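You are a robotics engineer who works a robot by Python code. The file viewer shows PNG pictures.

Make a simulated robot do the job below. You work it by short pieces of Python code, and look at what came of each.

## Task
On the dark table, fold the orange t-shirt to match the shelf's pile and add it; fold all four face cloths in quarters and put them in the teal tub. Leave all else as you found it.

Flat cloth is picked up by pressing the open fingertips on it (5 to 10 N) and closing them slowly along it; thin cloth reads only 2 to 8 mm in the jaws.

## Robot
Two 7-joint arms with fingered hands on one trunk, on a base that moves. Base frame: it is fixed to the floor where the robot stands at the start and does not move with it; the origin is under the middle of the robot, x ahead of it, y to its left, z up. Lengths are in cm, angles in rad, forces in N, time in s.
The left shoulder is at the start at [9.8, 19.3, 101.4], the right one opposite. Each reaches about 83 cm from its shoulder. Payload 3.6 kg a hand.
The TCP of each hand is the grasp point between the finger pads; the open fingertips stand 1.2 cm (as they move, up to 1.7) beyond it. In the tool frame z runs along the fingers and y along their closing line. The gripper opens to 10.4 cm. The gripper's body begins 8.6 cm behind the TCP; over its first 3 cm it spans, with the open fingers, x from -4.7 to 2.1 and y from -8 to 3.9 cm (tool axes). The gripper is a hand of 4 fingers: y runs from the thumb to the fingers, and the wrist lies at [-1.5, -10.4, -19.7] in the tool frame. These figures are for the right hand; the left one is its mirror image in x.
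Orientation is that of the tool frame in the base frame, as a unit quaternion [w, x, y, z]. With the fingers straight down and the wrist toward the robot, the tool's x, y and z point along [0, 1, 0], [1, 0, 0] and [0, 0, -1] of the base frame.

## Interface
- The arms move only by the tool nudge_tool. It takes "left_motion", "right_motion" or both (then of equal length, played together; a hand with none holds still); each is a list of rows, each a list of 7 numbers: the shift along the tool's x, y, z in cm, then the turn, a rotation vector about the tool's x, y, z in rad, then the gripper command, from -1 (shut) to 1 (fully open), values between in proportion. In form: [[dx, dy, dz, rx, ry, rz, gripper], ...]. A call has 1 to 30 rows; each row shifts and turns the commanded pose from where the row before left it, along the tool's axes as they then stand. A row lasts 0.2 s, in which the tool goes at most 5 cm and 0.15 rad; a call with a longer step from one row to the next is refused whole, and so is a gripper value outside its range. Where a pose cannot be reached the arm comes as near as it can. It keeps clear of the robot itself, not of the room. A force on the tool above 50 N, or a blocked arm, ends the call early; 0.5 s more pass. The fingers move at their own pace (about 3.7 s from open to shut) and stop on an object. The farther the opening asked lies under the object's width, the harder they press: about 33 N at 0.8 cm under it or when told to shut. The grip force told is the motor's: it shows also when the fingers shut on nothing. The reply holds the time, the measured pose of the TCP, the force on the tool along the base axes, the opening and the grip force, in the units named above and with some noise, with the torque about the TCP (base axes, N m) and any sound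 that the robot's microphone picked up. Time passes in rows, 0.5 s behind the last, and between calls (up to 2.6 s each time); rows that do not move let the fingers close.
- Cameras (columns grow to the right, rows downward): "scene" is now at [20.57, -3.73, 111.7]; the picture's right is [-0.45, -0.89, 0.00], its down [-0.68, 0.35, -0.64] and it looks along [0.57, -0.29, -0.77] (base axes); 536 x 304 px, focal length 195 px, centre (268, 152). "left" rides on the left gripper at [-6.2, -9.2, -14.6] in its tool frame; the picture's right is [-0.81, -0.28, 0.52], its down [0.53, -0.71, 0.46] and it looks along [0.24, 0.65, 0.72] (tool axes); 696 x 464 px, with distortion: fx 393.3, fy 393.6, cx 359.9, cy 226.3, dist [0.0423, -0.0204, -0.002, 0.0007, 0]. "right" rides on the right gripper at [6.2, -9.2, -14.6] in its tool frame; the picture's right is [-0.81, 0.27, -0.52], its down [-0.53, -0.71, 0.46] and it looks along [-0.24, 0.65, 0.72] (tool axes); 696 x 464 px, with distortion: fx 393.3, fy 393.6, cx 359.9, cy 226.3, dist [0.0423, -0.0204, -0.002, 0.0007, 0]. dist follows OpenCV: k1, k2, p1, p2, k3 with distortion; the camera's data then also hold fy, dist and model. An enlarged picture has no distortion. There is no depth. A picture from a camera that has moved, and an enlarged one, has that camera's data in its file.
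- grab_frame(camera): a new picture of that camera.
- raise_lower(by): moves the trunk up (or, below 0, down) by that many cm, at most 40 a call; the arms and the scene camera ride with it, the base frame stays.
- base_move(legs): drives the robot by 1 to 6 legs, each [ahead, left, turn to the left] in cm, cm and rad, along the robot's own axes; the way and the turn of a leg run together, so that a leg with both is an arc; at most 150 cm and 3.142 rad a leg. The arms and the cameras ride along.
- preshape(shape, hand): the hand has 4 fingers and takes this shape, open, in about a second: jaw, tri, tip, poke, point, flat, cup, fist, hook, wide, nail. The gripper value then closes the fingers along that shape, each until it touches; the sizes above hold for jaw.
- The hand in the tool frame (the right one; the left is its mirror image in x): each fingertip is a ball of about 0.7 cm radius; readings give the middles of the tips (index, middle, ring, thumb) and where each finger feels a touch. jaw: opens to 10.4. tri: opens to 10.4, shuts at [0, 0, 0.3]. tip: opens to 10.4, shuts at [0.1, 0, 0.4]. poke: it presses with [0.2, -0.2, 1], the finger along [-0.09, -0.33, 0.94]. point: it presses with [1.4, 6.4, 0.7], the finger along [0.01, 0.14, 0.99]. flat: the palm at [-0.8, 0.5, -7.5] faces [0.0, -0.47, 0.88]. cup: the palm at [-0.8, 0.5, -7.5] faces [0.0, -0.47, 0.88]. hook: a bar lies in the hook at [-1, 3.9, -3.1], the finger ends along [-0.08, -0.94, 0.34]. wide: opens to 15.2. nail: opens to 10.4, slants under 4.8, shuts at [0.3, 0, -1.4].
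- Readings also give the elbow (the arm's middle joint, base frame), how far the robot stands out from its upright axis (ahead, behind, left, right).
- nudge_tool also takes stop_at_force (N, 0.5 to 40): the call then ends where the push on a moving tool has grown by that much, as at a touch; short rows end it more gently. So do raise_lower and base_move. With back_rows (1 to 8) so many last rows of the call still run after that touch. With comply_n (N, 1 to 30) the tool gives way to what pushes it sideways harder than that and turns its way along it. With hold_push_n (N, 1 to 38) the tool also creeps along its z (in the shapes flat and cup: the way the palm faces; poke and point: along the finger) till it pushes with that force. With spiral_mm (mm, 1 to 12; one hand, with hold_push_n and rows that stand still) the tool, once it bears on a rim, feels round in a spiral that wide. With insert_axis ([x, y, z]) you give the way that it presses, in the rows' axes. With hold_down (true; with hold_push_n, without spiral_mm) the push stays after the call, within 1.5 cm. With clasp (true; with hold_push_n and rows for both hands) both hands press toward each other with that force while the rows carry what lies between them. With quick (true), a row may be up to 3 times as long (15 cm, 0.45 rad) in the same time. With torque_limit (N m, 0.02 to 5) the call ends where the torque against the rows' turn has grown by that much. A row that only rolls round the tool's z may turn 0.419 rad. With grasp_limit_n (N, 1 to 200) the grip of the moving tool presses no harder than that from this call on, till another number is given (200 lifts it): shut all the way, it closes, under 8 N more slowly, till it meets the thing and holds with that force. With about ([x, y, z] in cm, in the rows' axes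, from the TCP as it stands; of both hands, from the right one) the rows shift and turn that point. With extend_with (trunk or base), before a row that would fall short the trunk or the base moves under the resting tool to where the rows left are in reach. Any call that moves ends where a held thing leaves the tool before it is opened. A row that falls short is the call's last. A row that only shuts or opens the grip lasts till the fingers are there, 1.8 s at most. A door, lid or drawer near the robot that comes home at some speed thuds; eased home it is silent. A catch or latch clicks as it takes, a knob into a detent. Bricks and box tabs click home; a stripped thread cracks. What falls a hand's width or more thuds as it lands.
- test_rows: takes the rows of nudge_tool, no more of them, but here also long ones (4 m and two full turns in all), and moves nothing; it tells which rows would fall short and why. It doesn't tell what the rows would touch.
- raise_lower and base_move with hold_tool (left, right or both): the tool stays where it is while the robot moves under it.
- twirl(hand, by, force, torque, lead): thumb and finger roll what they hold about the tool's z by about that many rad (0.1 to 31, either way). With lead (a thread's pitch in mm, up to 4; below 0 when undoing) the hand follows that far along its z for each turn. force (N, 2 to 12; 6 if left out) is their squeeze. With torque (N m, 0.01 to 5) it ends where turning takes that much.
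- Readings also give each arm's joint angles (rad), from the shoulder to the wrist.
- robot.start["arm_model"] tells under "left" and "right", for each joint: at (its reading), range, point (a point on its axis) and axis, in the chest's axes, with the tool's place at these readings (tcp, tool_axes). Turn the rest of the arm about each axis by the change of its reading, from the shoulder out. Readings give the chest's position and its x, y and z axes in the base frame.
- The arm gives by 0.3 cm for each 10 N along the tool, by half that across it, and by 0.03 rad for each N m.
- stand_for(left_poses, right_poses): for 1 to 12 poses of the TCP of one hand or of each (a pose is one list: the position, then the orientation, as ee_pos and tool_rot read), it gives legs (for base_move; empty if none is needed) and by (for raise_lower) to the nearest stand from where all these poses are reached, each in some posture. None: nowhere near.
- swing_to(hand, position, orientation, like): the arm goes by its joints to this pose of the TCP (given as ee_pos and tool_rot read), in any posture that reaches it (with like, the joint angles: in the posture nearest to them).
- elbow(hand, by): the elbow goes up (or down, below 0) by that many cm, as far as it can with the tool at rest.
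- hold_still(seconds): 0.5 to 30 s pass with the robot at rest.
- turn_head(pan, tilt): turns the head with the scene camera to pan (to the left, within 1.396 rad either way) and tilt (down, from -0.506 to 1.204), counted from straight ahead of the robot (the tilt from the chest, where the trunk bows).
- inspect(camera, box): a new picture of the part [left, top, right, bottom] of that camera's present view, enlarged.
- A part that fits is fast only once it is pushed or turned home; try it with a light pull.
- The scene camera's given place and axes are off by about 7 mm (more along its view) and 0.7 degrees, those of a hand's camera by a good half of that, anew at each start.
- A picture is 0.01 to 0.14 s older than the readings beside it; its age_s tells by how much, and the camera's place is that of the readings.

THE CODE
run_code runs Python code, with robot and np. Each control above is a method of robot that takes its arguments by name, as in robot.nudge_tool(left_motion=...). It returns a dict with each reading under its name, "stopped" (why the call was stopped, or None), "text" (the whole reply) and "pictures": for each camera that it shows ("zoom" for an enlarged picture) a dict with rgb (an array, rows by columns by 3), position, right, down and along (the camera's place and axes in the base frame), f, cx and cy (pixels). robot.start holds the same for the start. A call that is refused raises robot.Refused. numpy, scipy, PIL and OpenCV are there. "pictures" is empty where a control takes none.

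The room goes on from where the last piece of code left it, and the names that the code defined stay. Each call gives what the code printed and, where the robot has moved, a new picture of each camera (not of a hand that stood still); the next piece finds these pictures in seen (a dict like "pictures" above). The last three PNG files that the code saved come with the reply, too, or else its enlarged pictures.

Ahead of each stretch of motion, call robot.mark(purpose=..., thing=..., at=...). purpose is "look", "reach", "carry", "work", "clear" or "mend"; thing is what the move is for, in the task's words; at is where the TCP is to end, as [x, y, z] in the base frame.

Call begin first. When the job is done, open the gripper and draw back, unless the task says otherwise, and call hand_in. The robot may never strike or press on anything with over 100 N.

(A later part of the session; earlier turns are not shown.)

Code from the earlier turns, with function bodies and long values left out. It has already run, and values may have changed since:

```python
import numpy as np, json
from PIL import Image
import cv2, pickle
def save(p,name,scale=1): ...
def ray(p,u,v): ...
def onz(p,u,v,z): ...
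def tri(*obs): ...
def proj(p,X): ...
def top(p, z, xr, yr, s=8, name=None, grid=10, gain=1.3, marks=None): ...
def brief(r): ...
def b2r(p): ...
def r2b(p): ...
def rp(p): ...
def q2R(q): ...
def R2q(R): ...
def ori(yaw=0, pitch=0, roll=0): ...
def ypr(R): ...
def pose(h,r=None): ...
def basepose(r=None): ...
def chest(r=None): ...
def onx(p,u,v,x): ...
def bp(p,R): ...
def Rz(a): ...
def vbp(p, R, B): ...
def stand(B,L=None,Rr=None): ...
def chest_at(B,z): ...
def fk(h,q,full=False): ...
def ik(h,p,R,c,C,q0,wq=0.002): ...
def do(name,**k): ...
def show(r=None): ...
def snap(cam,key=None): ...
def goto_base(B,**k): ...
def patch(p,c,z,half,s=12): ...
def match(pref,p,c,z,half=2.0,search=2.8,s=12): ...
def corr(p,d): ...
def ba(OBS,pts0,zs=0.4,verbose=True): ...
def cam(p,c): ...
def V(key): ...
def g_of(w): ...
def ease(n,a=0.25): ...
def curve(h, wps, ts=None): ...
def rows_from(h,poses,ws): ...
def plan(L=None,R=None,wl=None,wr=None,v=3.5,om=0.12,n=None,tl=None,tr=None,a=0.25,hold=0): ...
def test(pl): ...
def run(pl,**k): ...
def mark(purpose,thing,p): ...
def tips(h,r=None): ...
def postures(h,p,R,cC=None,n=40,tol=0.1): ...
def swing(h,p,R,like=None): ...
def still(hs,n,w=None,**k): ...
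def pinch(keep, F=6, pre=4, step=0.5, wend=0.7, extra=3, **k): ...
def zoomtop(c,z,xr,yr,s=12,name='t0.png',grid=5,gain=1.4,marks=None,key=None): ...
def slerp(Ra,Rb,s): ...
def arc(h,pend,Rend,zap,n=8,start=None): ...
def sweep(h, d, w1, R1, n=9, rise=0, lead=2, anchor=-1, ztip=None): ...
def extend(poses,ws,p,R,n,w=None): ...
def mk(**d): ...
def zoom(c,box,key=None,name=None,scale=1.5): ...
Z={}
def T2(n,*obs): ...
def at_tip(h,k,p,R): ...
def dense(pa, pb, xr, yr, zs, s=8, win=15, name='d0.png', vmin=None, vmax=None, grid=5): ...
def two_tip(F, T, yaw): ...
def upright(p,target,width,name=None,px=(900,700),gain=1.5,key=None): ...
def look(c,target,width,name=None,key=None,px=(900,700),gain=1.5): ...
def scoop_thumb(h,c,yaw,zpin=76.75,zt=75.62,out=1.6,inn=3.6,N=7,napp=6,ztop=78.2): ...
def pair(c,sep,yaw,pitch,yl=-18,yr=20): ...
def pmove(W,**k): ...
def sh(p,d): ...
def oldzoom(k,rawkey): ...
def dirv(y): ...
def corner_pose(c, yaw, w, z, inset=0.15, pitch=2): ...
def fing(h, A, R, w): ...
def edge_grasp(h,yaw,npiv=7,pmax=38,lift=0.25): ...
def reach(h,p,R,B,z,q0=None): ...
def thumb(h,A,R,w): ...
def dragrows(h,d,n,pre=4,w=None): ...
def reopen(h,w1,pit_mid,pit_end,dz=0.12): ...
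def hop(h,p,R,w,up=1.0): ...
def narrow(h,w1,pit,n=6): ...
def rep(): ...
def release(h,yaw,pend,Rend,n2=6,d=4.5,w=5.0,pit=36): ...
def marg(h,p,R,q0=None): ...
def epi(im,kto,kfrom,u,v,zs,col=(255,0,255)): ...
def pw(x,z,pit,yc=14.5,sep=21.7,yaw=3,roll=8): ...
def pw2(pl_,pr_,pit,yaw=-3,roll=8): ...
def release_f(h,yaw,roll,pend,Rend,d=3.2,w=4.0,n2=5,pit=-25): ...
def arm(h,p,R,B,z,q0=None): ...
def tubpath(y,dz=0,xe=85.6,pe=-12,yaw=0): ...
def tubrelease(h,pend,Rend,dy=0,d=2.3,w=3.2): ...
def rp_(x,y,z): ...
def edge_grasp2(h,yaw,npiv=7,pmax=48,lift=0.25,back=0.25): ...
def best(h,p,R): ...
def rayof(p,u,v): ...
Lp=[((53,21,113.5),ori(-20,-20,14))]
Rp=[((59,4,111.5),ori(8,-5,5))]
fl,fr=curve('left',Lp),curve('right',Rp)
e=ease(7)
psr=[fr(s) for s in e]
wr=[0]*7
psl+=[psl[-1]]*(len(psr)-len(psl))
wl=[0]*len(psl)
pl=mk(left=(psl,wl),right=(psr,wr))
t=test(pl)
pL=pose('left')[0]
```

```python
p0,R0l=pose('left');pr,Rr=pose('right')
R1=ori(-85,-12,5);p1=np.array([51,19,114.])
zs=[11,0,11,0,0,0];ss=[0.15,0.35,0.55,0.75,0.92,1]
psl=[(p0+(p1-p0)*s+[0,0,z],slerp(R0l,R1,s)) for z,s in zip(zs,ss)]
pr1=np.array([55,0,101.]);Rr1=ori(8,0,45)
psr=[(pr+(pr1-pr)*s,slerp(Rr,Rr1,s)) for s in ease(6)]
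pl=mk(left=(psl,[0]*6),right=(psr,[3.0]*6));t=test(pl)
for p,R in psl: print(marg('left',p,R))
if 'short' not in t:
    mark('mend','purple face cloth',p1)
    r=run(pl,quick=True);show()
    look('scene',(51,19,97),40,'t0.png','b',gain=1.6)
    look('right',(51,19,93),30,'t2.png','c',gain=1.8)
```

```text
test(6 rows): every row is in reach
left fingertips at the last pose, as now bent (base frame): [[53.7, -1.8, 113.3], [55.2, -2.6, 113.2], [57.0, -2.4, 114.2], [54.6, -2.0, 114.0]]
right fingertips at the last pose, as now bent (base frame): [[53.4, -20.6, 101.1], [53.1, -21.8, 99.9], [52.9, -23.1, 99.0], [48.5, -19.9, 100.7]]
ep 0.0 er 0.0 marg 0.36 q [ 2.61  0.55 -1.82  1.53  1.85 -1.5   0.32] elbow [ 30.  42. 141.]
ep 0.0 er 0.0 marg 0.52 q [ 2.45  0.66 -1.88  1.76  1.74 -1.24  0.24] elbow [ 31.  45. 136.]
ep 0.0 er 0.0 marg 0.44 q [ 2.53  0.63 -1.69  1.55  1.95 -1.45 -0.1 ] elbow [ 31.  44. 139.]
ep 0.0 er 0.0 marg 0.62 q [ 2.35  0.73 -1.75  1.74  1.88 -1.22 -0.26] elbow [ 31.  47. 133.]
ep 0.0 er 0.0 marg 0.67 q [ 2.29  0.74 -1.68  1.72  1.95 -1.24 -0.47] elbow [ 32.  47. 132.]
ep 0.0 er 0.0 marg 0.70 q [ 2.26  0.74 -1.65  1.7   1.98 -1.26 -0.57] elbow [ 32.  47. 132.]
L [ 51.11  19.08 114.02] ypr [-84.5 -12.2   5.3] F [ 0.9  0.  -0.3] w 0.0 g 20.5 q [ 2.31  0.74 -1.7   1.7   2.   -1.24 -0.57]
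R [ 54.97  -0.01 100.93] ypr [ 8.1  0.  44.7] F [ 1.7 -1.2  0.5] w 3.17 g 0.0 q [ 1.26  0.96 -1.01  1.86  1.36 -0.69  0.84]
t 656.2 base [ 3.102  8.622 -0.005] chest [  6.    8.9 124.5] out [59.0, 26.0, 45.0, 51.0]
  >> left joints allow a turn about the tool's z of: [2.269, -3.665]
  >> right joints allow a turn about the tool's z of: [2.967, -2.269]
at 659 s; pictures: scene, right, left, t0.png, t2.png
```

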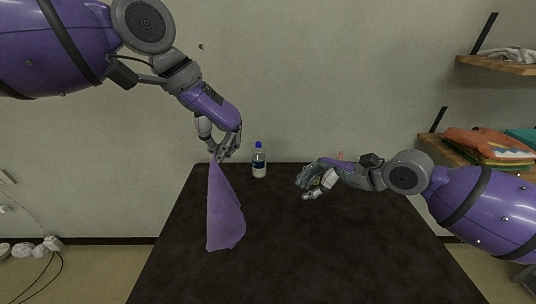

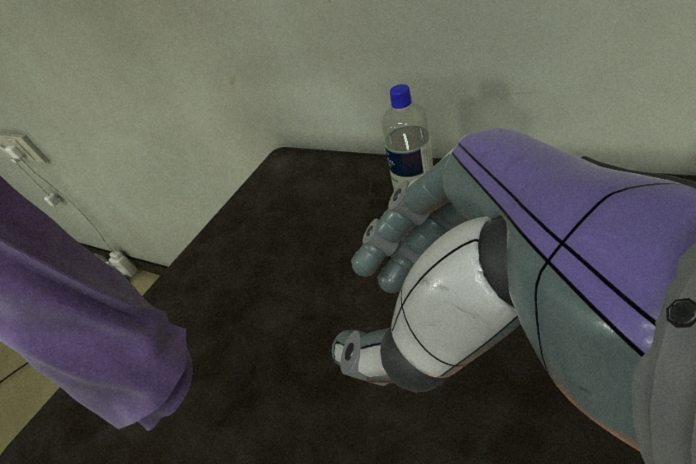

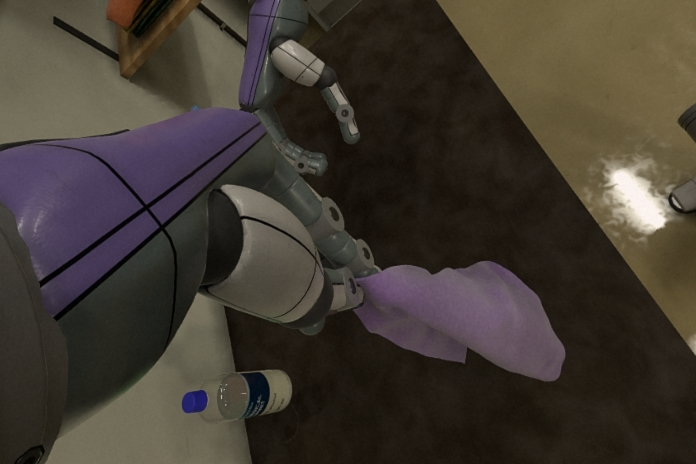

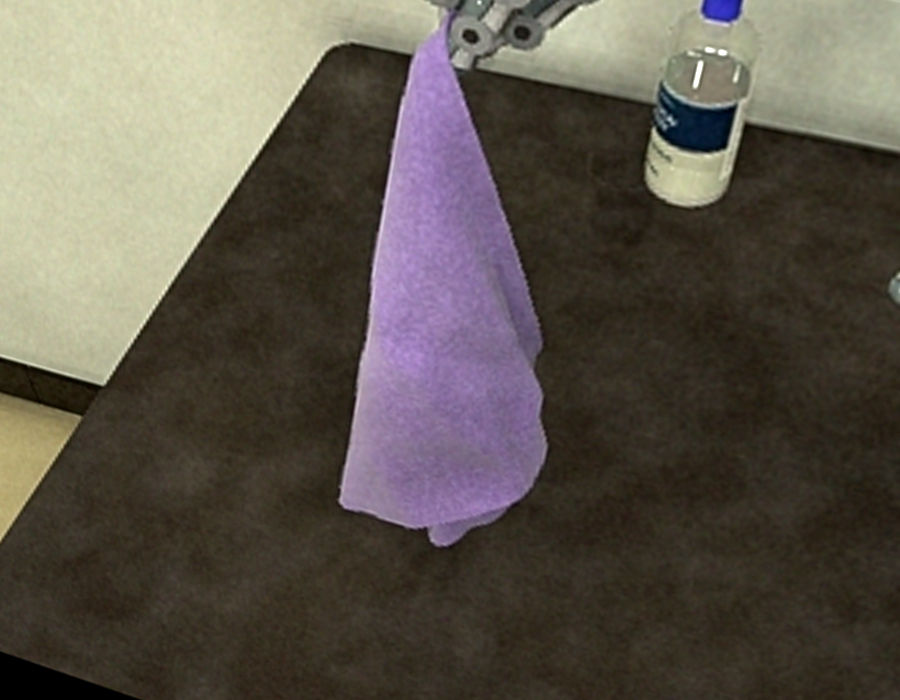

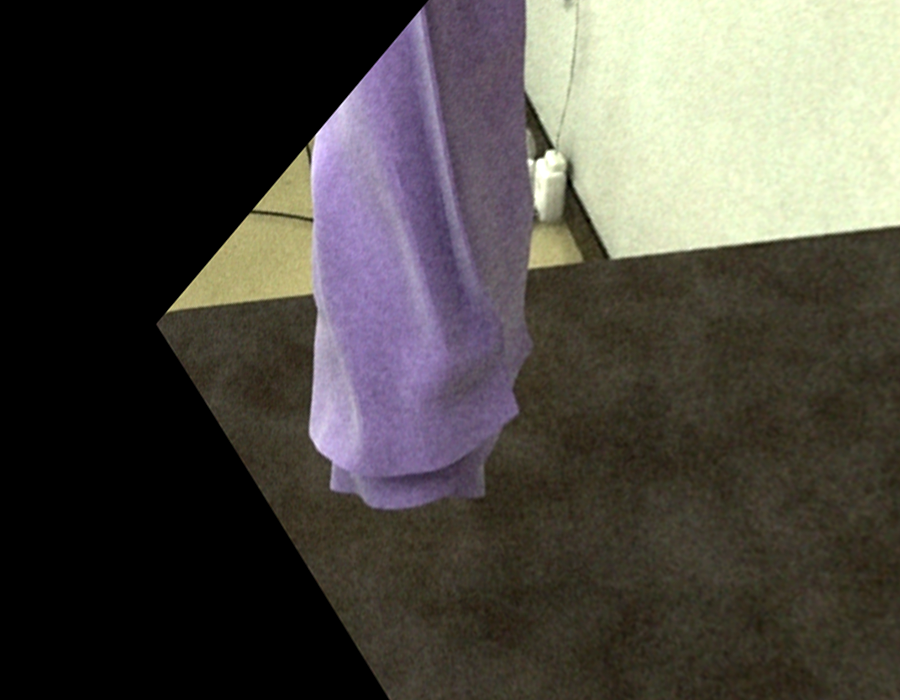

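```python
look('right',(52,17,93),15,'t2.png','c',gain=2.2,px=(800,900))
look('scene',(51,18,93),17,'t0.png','b',gain=1.7,px=(800,900))
look('left',(50,21,95),20,'t1.png','a',gain=1.6,px=(800,900))
```

```text
at 661 s; pictures: t2.png, t0.png, t1.png
```

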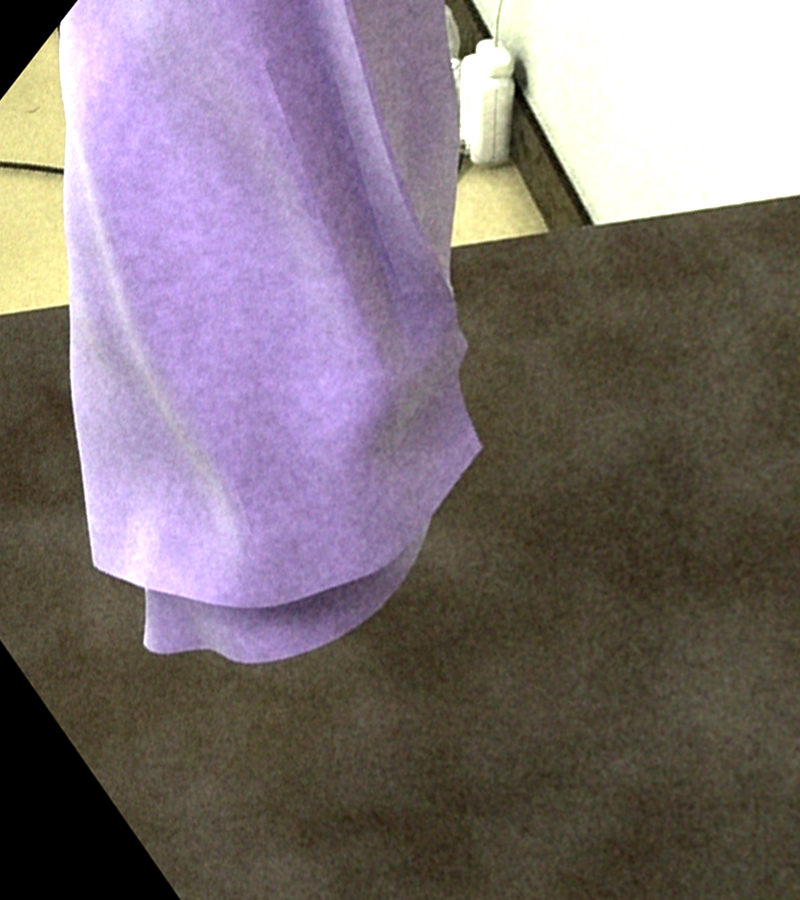

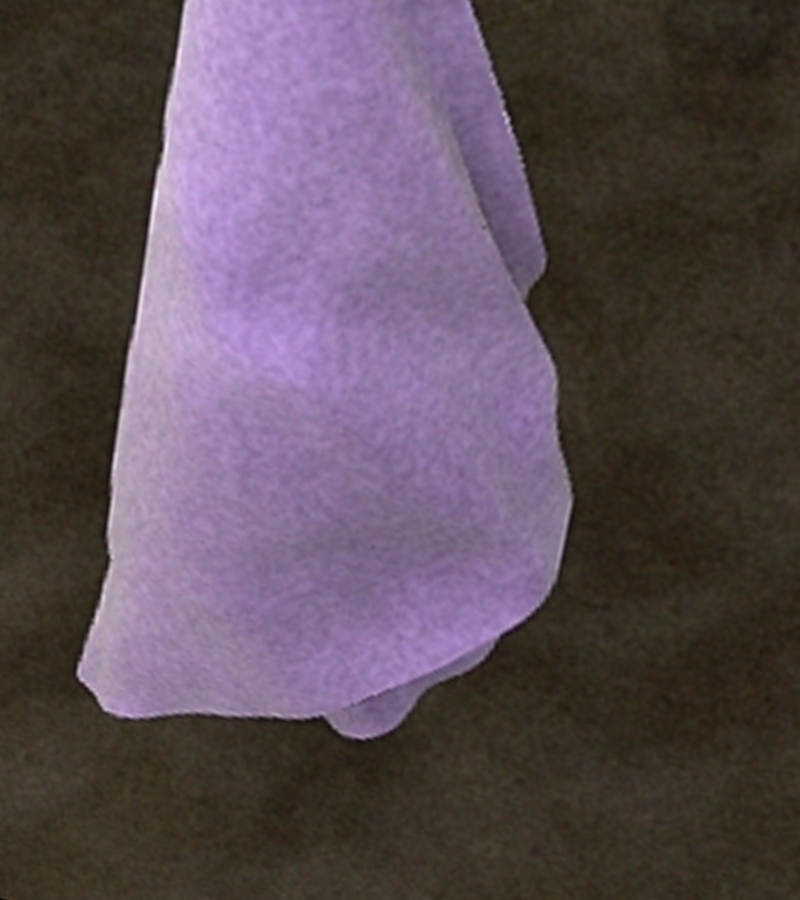

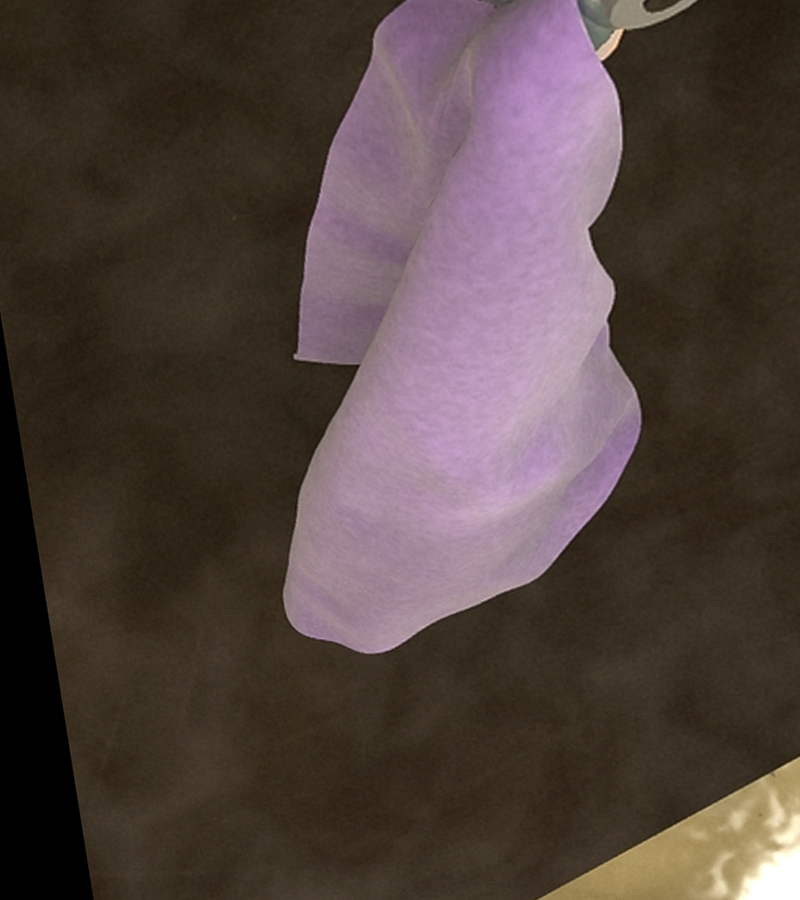

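```python
im=Z['c']['rgb'].copy()
for (u,v),col in (((370,738),(255,0,0)),((490,655),(0,255,0)),((78,675),(0,255,255)),((572,495),(255,255,0)),((556,385),(255,0,255)),((545,260),(255,128,0)),((250,715),(255,255,255))):
    im=epi(im,'c','b',u,v,np.arange(82,102,1.0),col)
Image.fromarray(im).save('t0.png')
print(Z['c']['position'],Z['b']['position'],Z['a']['position'])
```

```text
[ 46.194  -7.208 116.358] [ 19.777   8.465 136.528] [ 42.9    24.573 129.457]
at 661 s; pictures: t0.png
```

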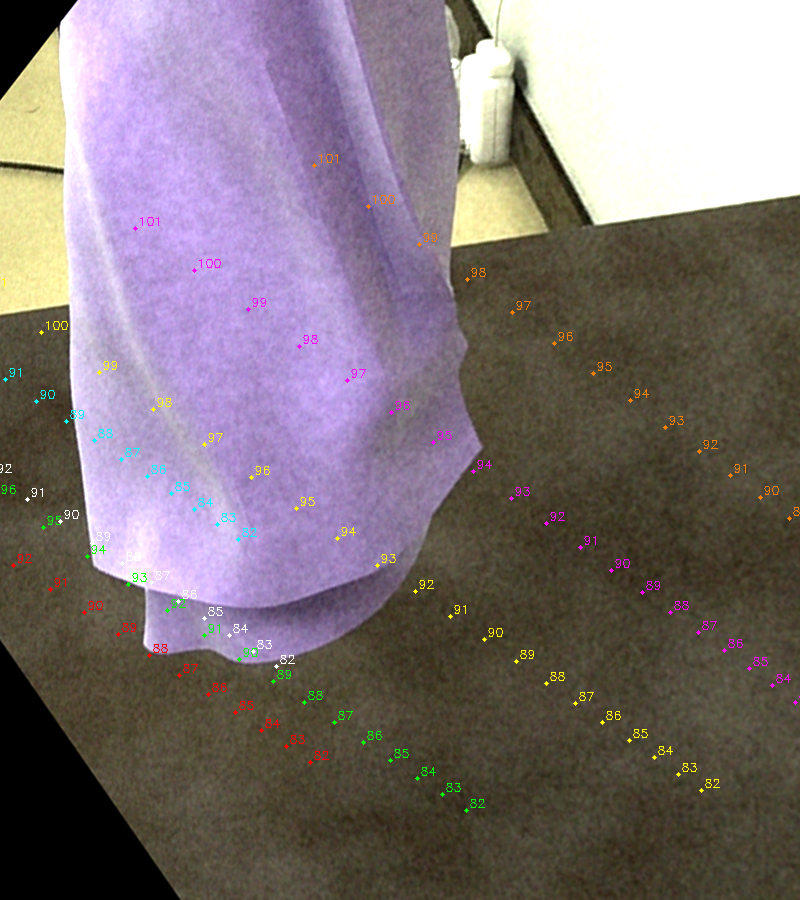

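```python
mark('mend','purple face cloth',(55,4,99))
pl=plan(L=[((47.5,17.5,114.5),ori(-135,-10,3))],R=[((55,3,99.5),ori(32,0,48))],wl=0,wr=2.8,om=0.13)
t=test(pl)
if 'short' not in t:
    r=run(pl);show()
    look('right',(50,16,94),20,'t2.png','c',gain=2.0,px=(800,900))
    look('scene',(48,17,94),22,'t0.png','b',gain=1.7,px=(800,900))
```

```text
test(9 rows): every row is in reach
left fingertips at the last pose, as now bent (base frame): [[50.0, -1.2, 114.0], [50.1, -3.0, 113.7], [51.5, -4.2, 114.6], [50.3, -2.2, 114.4]]
right fingertips at the last pose, as now bent (base frame): [[54.1, -16.8, 99.7], [54.3, -18.0, 98.4], [54.6, -19.3, 97.5], [49.8, -18.1, 99.3]]
L [ 47.41  17.43 114.49] ypr [-135.2   -9.9    2.7] F [ 1.1  0.  -0.6] w 0.0 g 20.0 q [ 2.2   0.61 -1.57  1.56  2.24 -1.59 -1.37]
R [54.99  3.06 99.55] ypr [32.1  0.3 48.2] F [ 1.6 -0.8 -0.1] w 2.47 g 0.0 q [ 1.29  0.71 -0.95  1.46  1.87 -0.98  0.09]
t 663.2 base [ 3.093  8.619 -0.005] chest [  5.9   8.9 124.6] out [60.0, 26.0, 41.0, 46.0]
  >> left joints allow a turn about the tool's z of: [1.92, -4.538]
  >> right joints allow a turn about the tool's z of: [2.443, -1.222]
at 666 s; pictures: scene, right, left, t2.png, t0.png
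```

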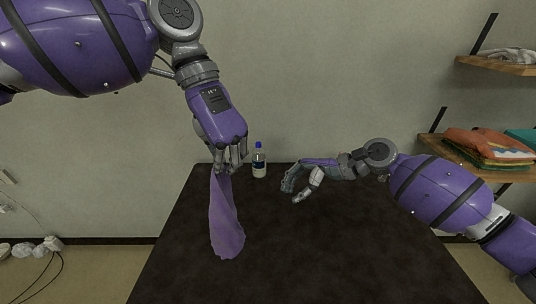

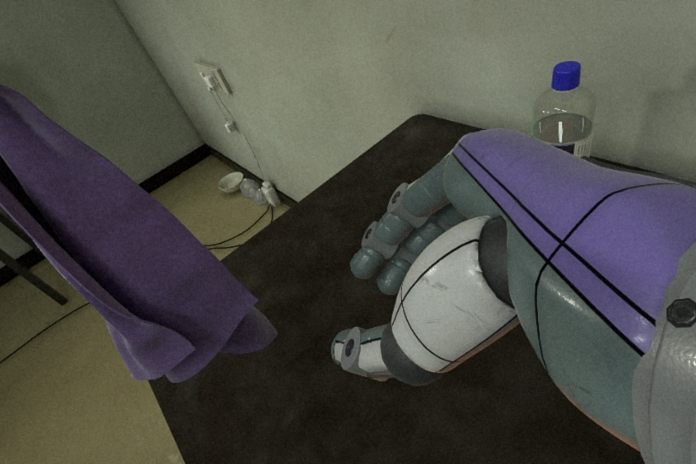

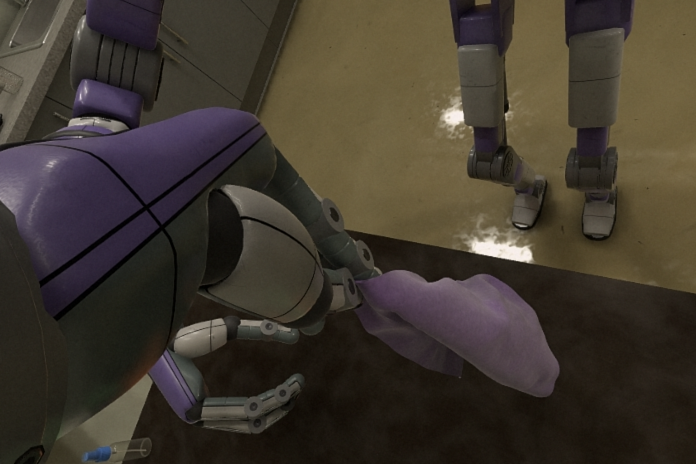

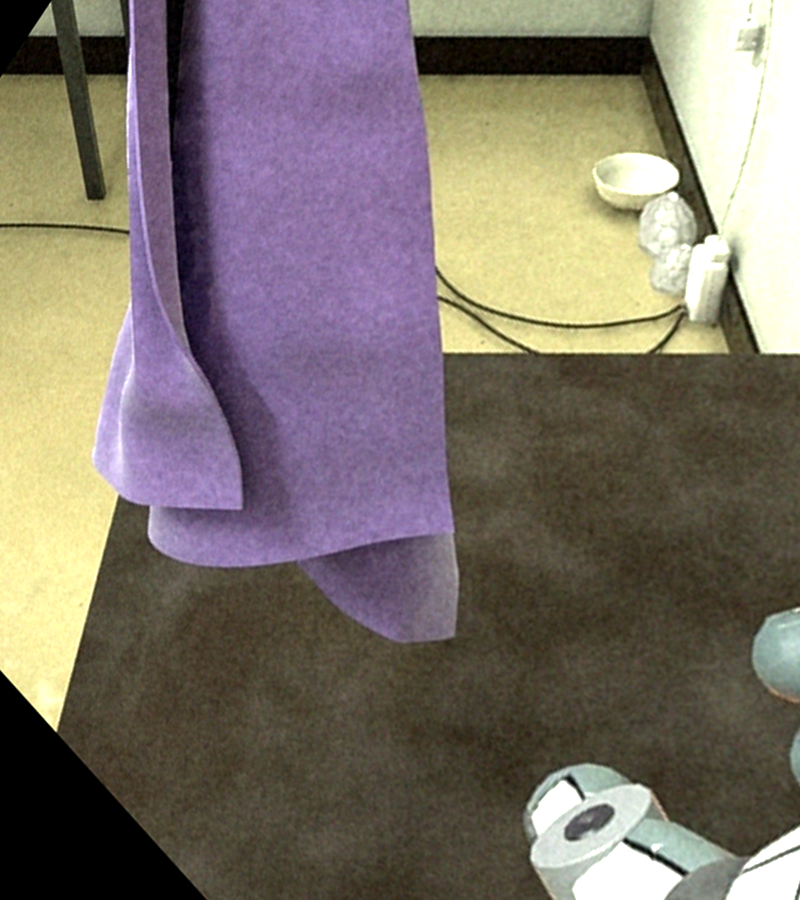

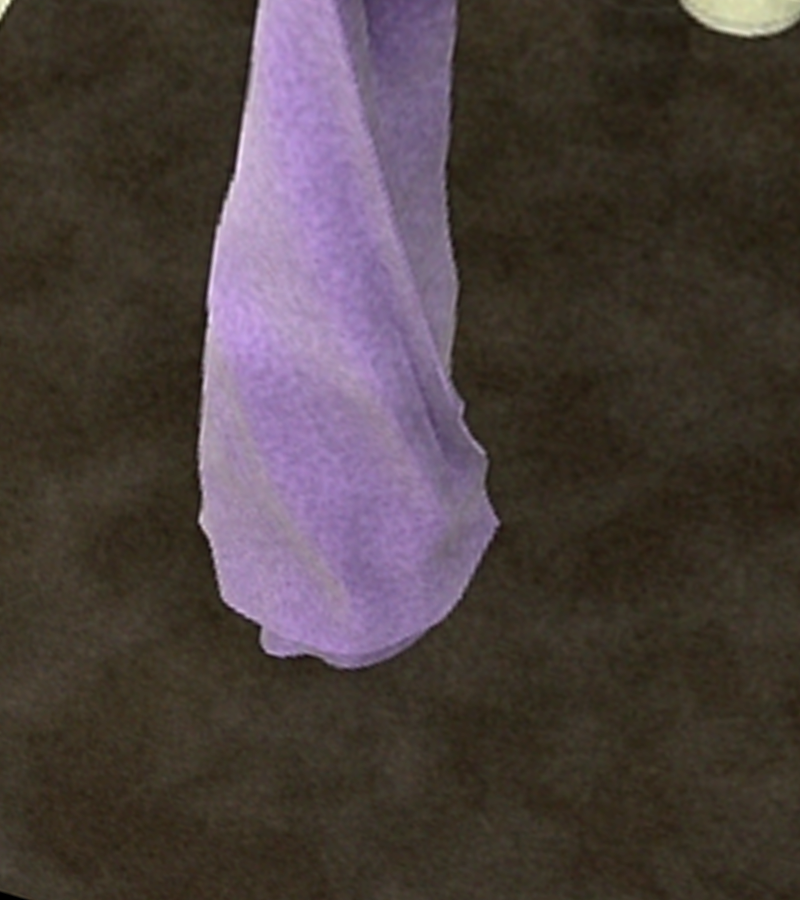

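```python
Ac=T2('A',('b',498,522,1),('c',241,508,1));print(np.linalg.norm(Ac-pose('left')[0]))
im=Z['c']['rgb'].copy()
for (u,v),col in (((487,457),(255,0,0)),((463,408),(0,255,0)),((470,575),(0,255,255)),((445,615),(255,255,0))):
    im=epi(im,'c','b',u,v,np.arange(90,101,0.5),col)
Image.fromarray(cv2.resize(im[250:650,50:450],(900,900))).save('t0.png')
Cc=onz(Z['c'],452,531,90);print(Cc,np.linalg.norm(Cc-pose('left')[0]))
```

```text
A [46.33 13.74 94.17] [0.08, 0.08]
20.680341303049133
[51.429 17.22  90.   ] 24.819152023907126
at 666 s; pictures: t0.png
```

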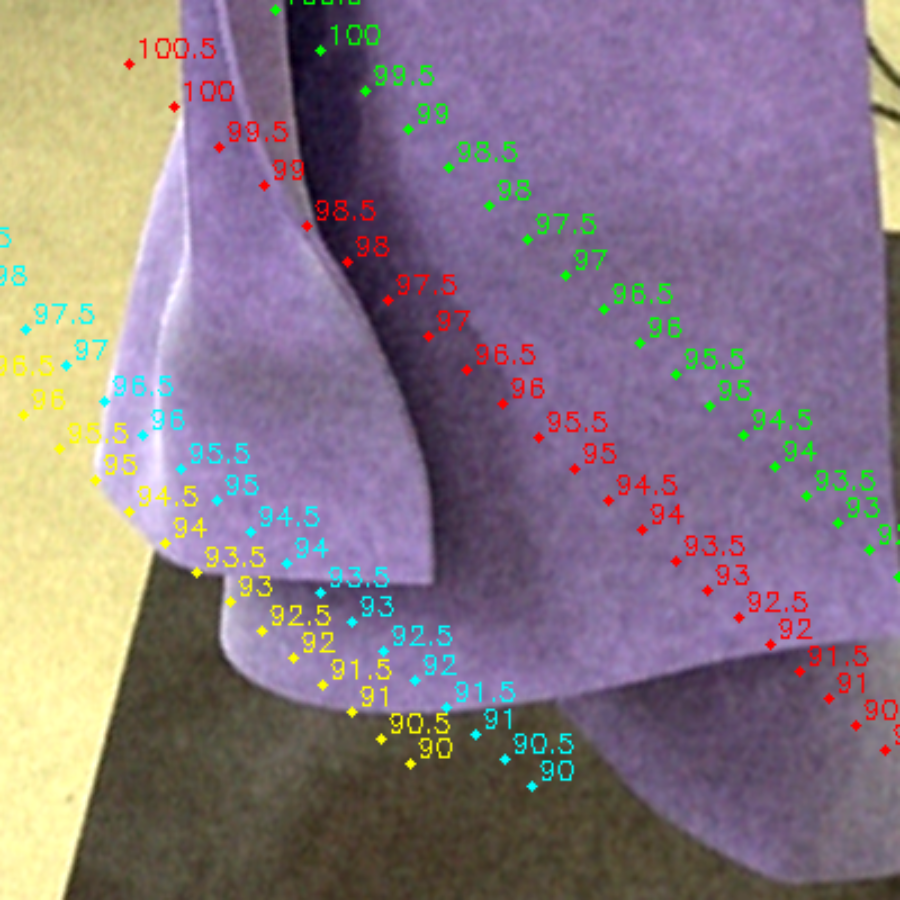

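```python
for nm,(u,v,z) in (('AD1',(470,575,93.75)),('AD2',(445,615,93.75)),('AB',(487,457,98.4))): print(nm,onz(Z['b'],u,v,z).round(2))
im=Z['b']['rgb'].copy()
for (u,v),col in (((238,460),(255,0,0)),((222,410),(0,255,0)),((190,355),(0,255,255)),((190,507),(255,255,0))):
    im=epi(im,'b','c',u,v,np.arange(92,101,0.5),col)
Image.fromarray(cv2.resize(im[330:680,280:630],(900,900))).save('t0.png')
```

```text
AD1 [44.85 14.12 93.75]
AD2 [43.49 14.41 93.75]
AB [45.5  14.01 98.4 ]
at 666 s; pictures: t0.png
```

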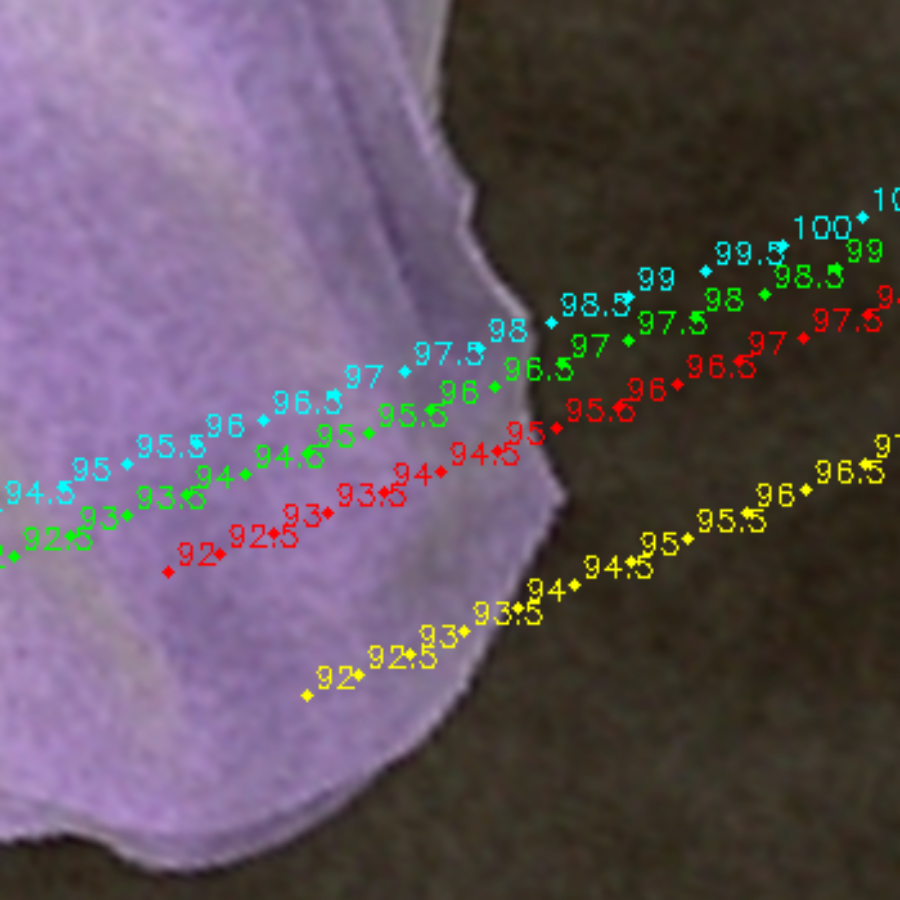

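```python
eAD=np.array([-0.96,0.23,-0.2]);eAB=np.array([-0.1,0.08,0.99])
R=ori(55,0,48);G=Ac+1.65*eAD+1.6*eAB;T=G-0.35*R[:,2]
Tin=T-0.25*R[:,1]
print(G,T,marg('right',T,R))
mark('mend','purple face cloth',T)
a=np.array([0.66,-0.3,0.6])
W=[(Tin+a*7+[0.5,-1.5,-0.3],ori(48,0,48)),(Tin+a*3.2,R),(Tin,R)]
print([w[0].round(1) for w in W])
pl=plan(R=W,wr=2.6,v=2.0)
t=test(pl)
if 'short' not in t:
    r=run(pl);show();rep()
    look('right',G,11,'t1.png','c',gain=2.0)
    look('scene',G,14,'t0.png','b',gain=1.7)
```

```text
[44.586 14.248 95.424] [44.799 14.098 95.658] ep 0.0 er 0.0 marg 0.91 q [ 1.26  0.51 -1.08  1.53  1.84 -1.06 -0.02] elbow [ 31. -23. 107.]
[array([49.8, 10.3, 99.6]), array([46.8, 12.9, 97.6]), array([44.7, 13.9, 95.7])]
test(11 rows): every row is in reach
right fingertips at the last pose, as now bent (base frame): [[48.0, -2.2, 95.8], [48.6, -3.2, 94.5], [49.4, -4.3, 93.6], [44.6, -4.9, 95.4]]
L [ 47.4   17.39 114.47] ypr [-135.2  -10.     2.6] F [ 1.2 -0.  -0.4] w 0.0 g 20.1 q [ 2.2   0.61 -1.57  1.56  2.24 -1.59 -1.37]
R [44.6  13.83 95.67] ypr [54.9 -0.4 48.2] F [ 1.3 -0.  -0.6] w 2.37 g 0.1 q [ 1.26  0.52 -1.08  1.54  1.84 -1.06 -0.01]
t 668.8 base [ 3.093  8.619 -0.005] chest [  5.9   8.9 124.6] out [56.0, 26.0, 41.0, 40.0]
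  >> right joints allow a turn about the tool's z of: [1.745, -1.396]
['left_ft_torque: [0.09, 0.17, -0.03]', 'right_ft_torque: [0.12, 0.11, 0.18]']
[[46.86, 17.79, 114.02], [47.58, 16.09, 113.62], [47.53, 16.85, 114.46]] [[45.17, 15.87, 95.83], [46.05, 15.23, 94.52], [43.17, 12.25, 95.46]]
at 670 s; pictures: scene, right, t1.png, t0.png
```

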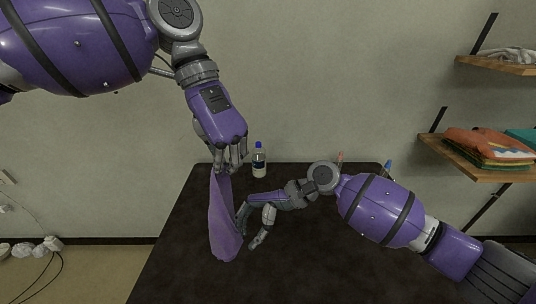

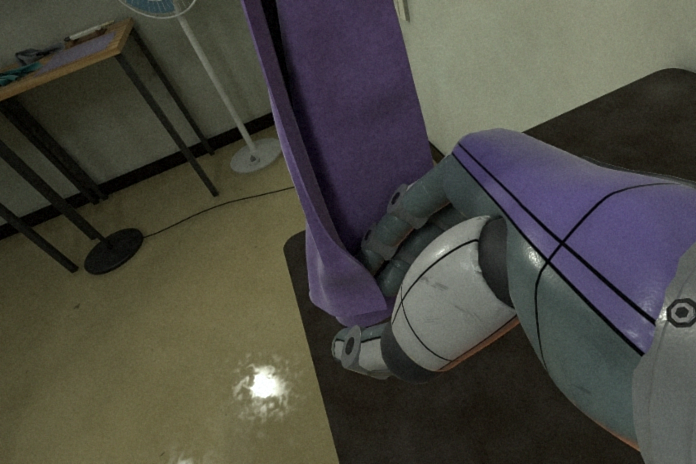

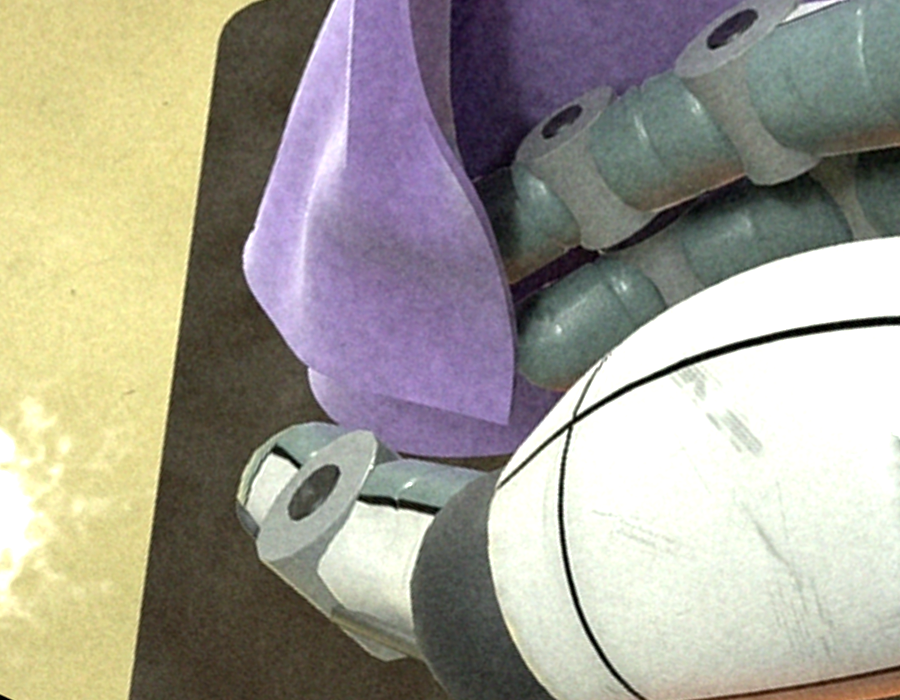

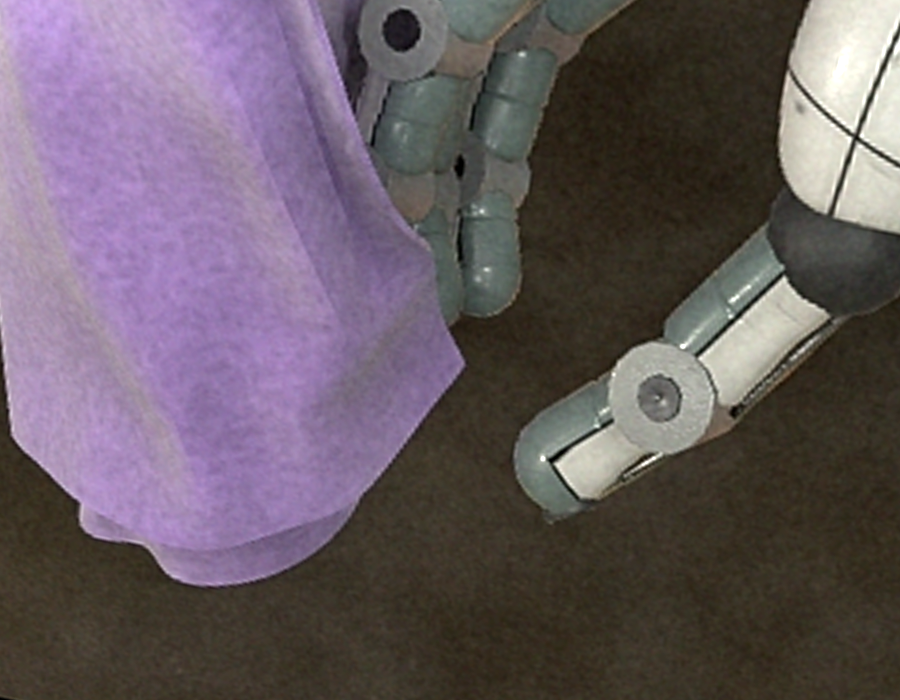

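```python
A2=T2('A',('b',465,365,1),('c',507,424,1))
p,R=pose('right')
T=A2+1.7*eAD+1.55*eAB-0.35*R[:,2];print(T,p,R.T@(T-p))
if np.linalg.norm(T-p)<1.2:
    ps=[(p+(T-p)*s,R) for s in (0.4,0.8,1,1,1,1,1)];ws=[2.0,1.4,0,0,0,0,0]
    r=run(mk(right=(ps,ws)),grasp_limit_n=20)
    pl=plan(R=[((47.5,10.5,98.5),ori(42,3,42))],wr=0,v=1.8)
    r=run(pl);show()
    look('right',(46,13,97),18,'t1.png','c',gain=2.0)
    look('scene',(46,14,97),24,'t0.png','b',gain=1.7)
```

```text
A [45.3  14.18 93.92] [0.03, 0.03]
[43.727 14.546 95.348] [44.596 13.827 95.67 ] [0.509 0.092 1.052]
L [ 47.4   17.39 114.47] ypr [-135.2  -10.     2.6] F [ 1.2 -0.2 -0.5] w 0.0 g 20.0 q [ 2.2   0.61 -1.57  1.56  2.24 -1.59 -1.37]
R [47.49 10.45 98.53] ypr [42.   3.2 42.2] F [ 1.2 -0.3 -0.3] w 0.0 g 20.4 q [ 1.28  0.69 -1.06  1.75  1.68 -0.88  0.22]
t 673.2 base [ 3.093  8.619 -0.005] chest [  5.9   8.9 124.6] out [56.0, 26.0, 41.0, 45.0]
  >> right joints allow a turn about the tool's z of: [3.142, -1.745]
at 674 s; pictures: scene, right, t1.png, t0.png
```

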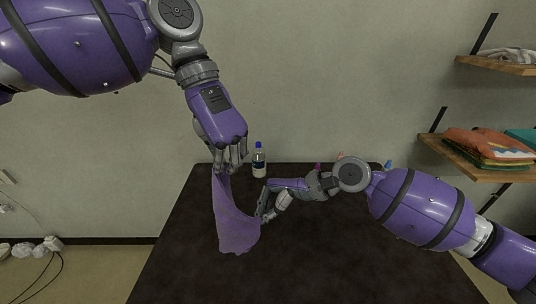

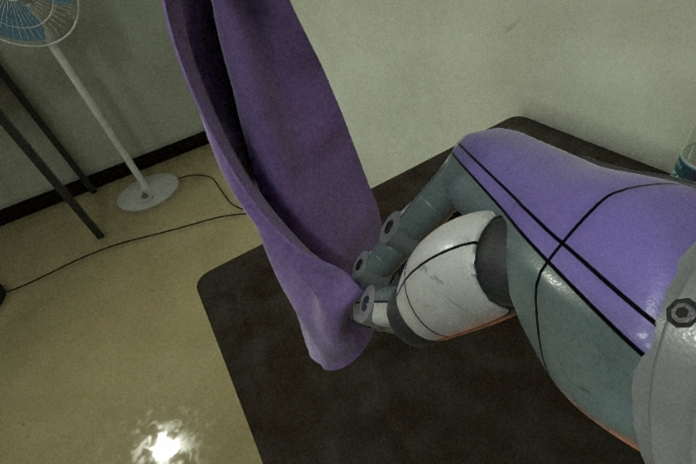

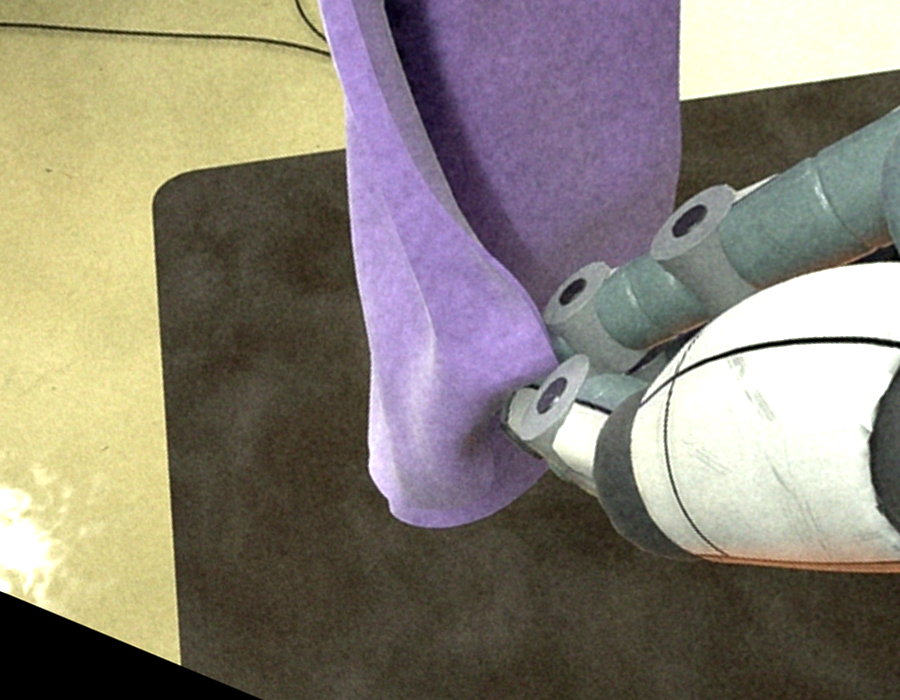

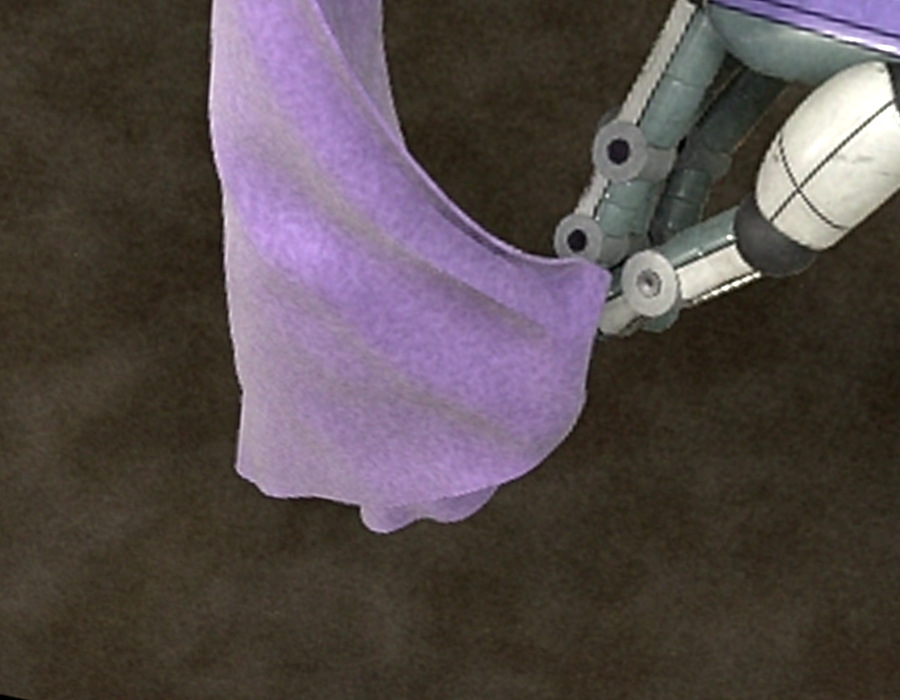

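```python
Lw,Rw=pw(58,105,5,sep=20.8)
mark('work','purple face cloth',Rw[0])
Lp=[((53,22.5,110),ori(-68,-3,5)),Lw];Rp=[((53,6,101.5),ori(20,4,20)),Rw]
fl,fr=curve('left',Lp,[0.5,1]),curve('right',Rp,[0.5,1]);print([round(float(np.linalg.norm(fl(s)[0]-fr(s)[0])),1) for s in np.linspace(0,1,11)])
pl=plan(L=Lp,R=Rp,tl=[0.5,1],tr=[0.5,1],wl=0,wr=0,om=0.14,a=0.2)
t=test(pl)
if 'short' not in t:
    r=run(pl);show()
    look('scene',(58,14.5,93),40,'t0.png','b',gain=1.6)
    look('left',(58,14.5,90),40,'t1.png','a',gain=1.8)
    look('right',(58,14.5,90),40,'t2.png','c',gain=1.8)
```

```text
[17.4, 17.3, 17.4, 17.8, 18.2, 18.6, 18.9, 19.4, 19.9, 20.4, 20.8]
test(21 rows): every row is in reach
left fingertips at the last pose, as now bent (base frame): [[63.1, 0.5, 104.5], [64.5, 1.7, 104.4], [64.2, 3.6, 105.4], [63.6, 1.5, 105.1]]
right fingertips at the last pose, as now bent (base frame): [[55.9, -17.6, 104.6], [54.8, -19.0, 105.0], [54.3, -20.5, 105.3], [55.0, -18.1, 104.8]]
L [ 58.04  24.83 105.03] ypr [-3.   5.3  7.8] F [ 1.3 -0.8 -0.3] w 0.0 g 19.9 q [ 2.2   0.8  -1.91  1.97  0.92 -1.19  1.26]
R [ 57.95   4.21 105.07] ypr [ 3.   5.2 -7.9] F [-0.4  0.5  0. ] w 0.0 g 19.6 q [ 1.72  0.46 -1.3   1.84  0.68 -1.64  1.13]
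t 678.3 base [ 3.093  8.619 -0.005] chest [  5.9   8.9 124.6] out [60.0, 26.0, 47.0, 37.0]
  >> left joints allow a turn about the tool's z of: [3.491, -2.269]
  >> right joints allow a turn about the tool's z of: [2.269, -2.618]
at 680 s; pictures: scene, right, left, t0.png, t1.png, t2.png
```

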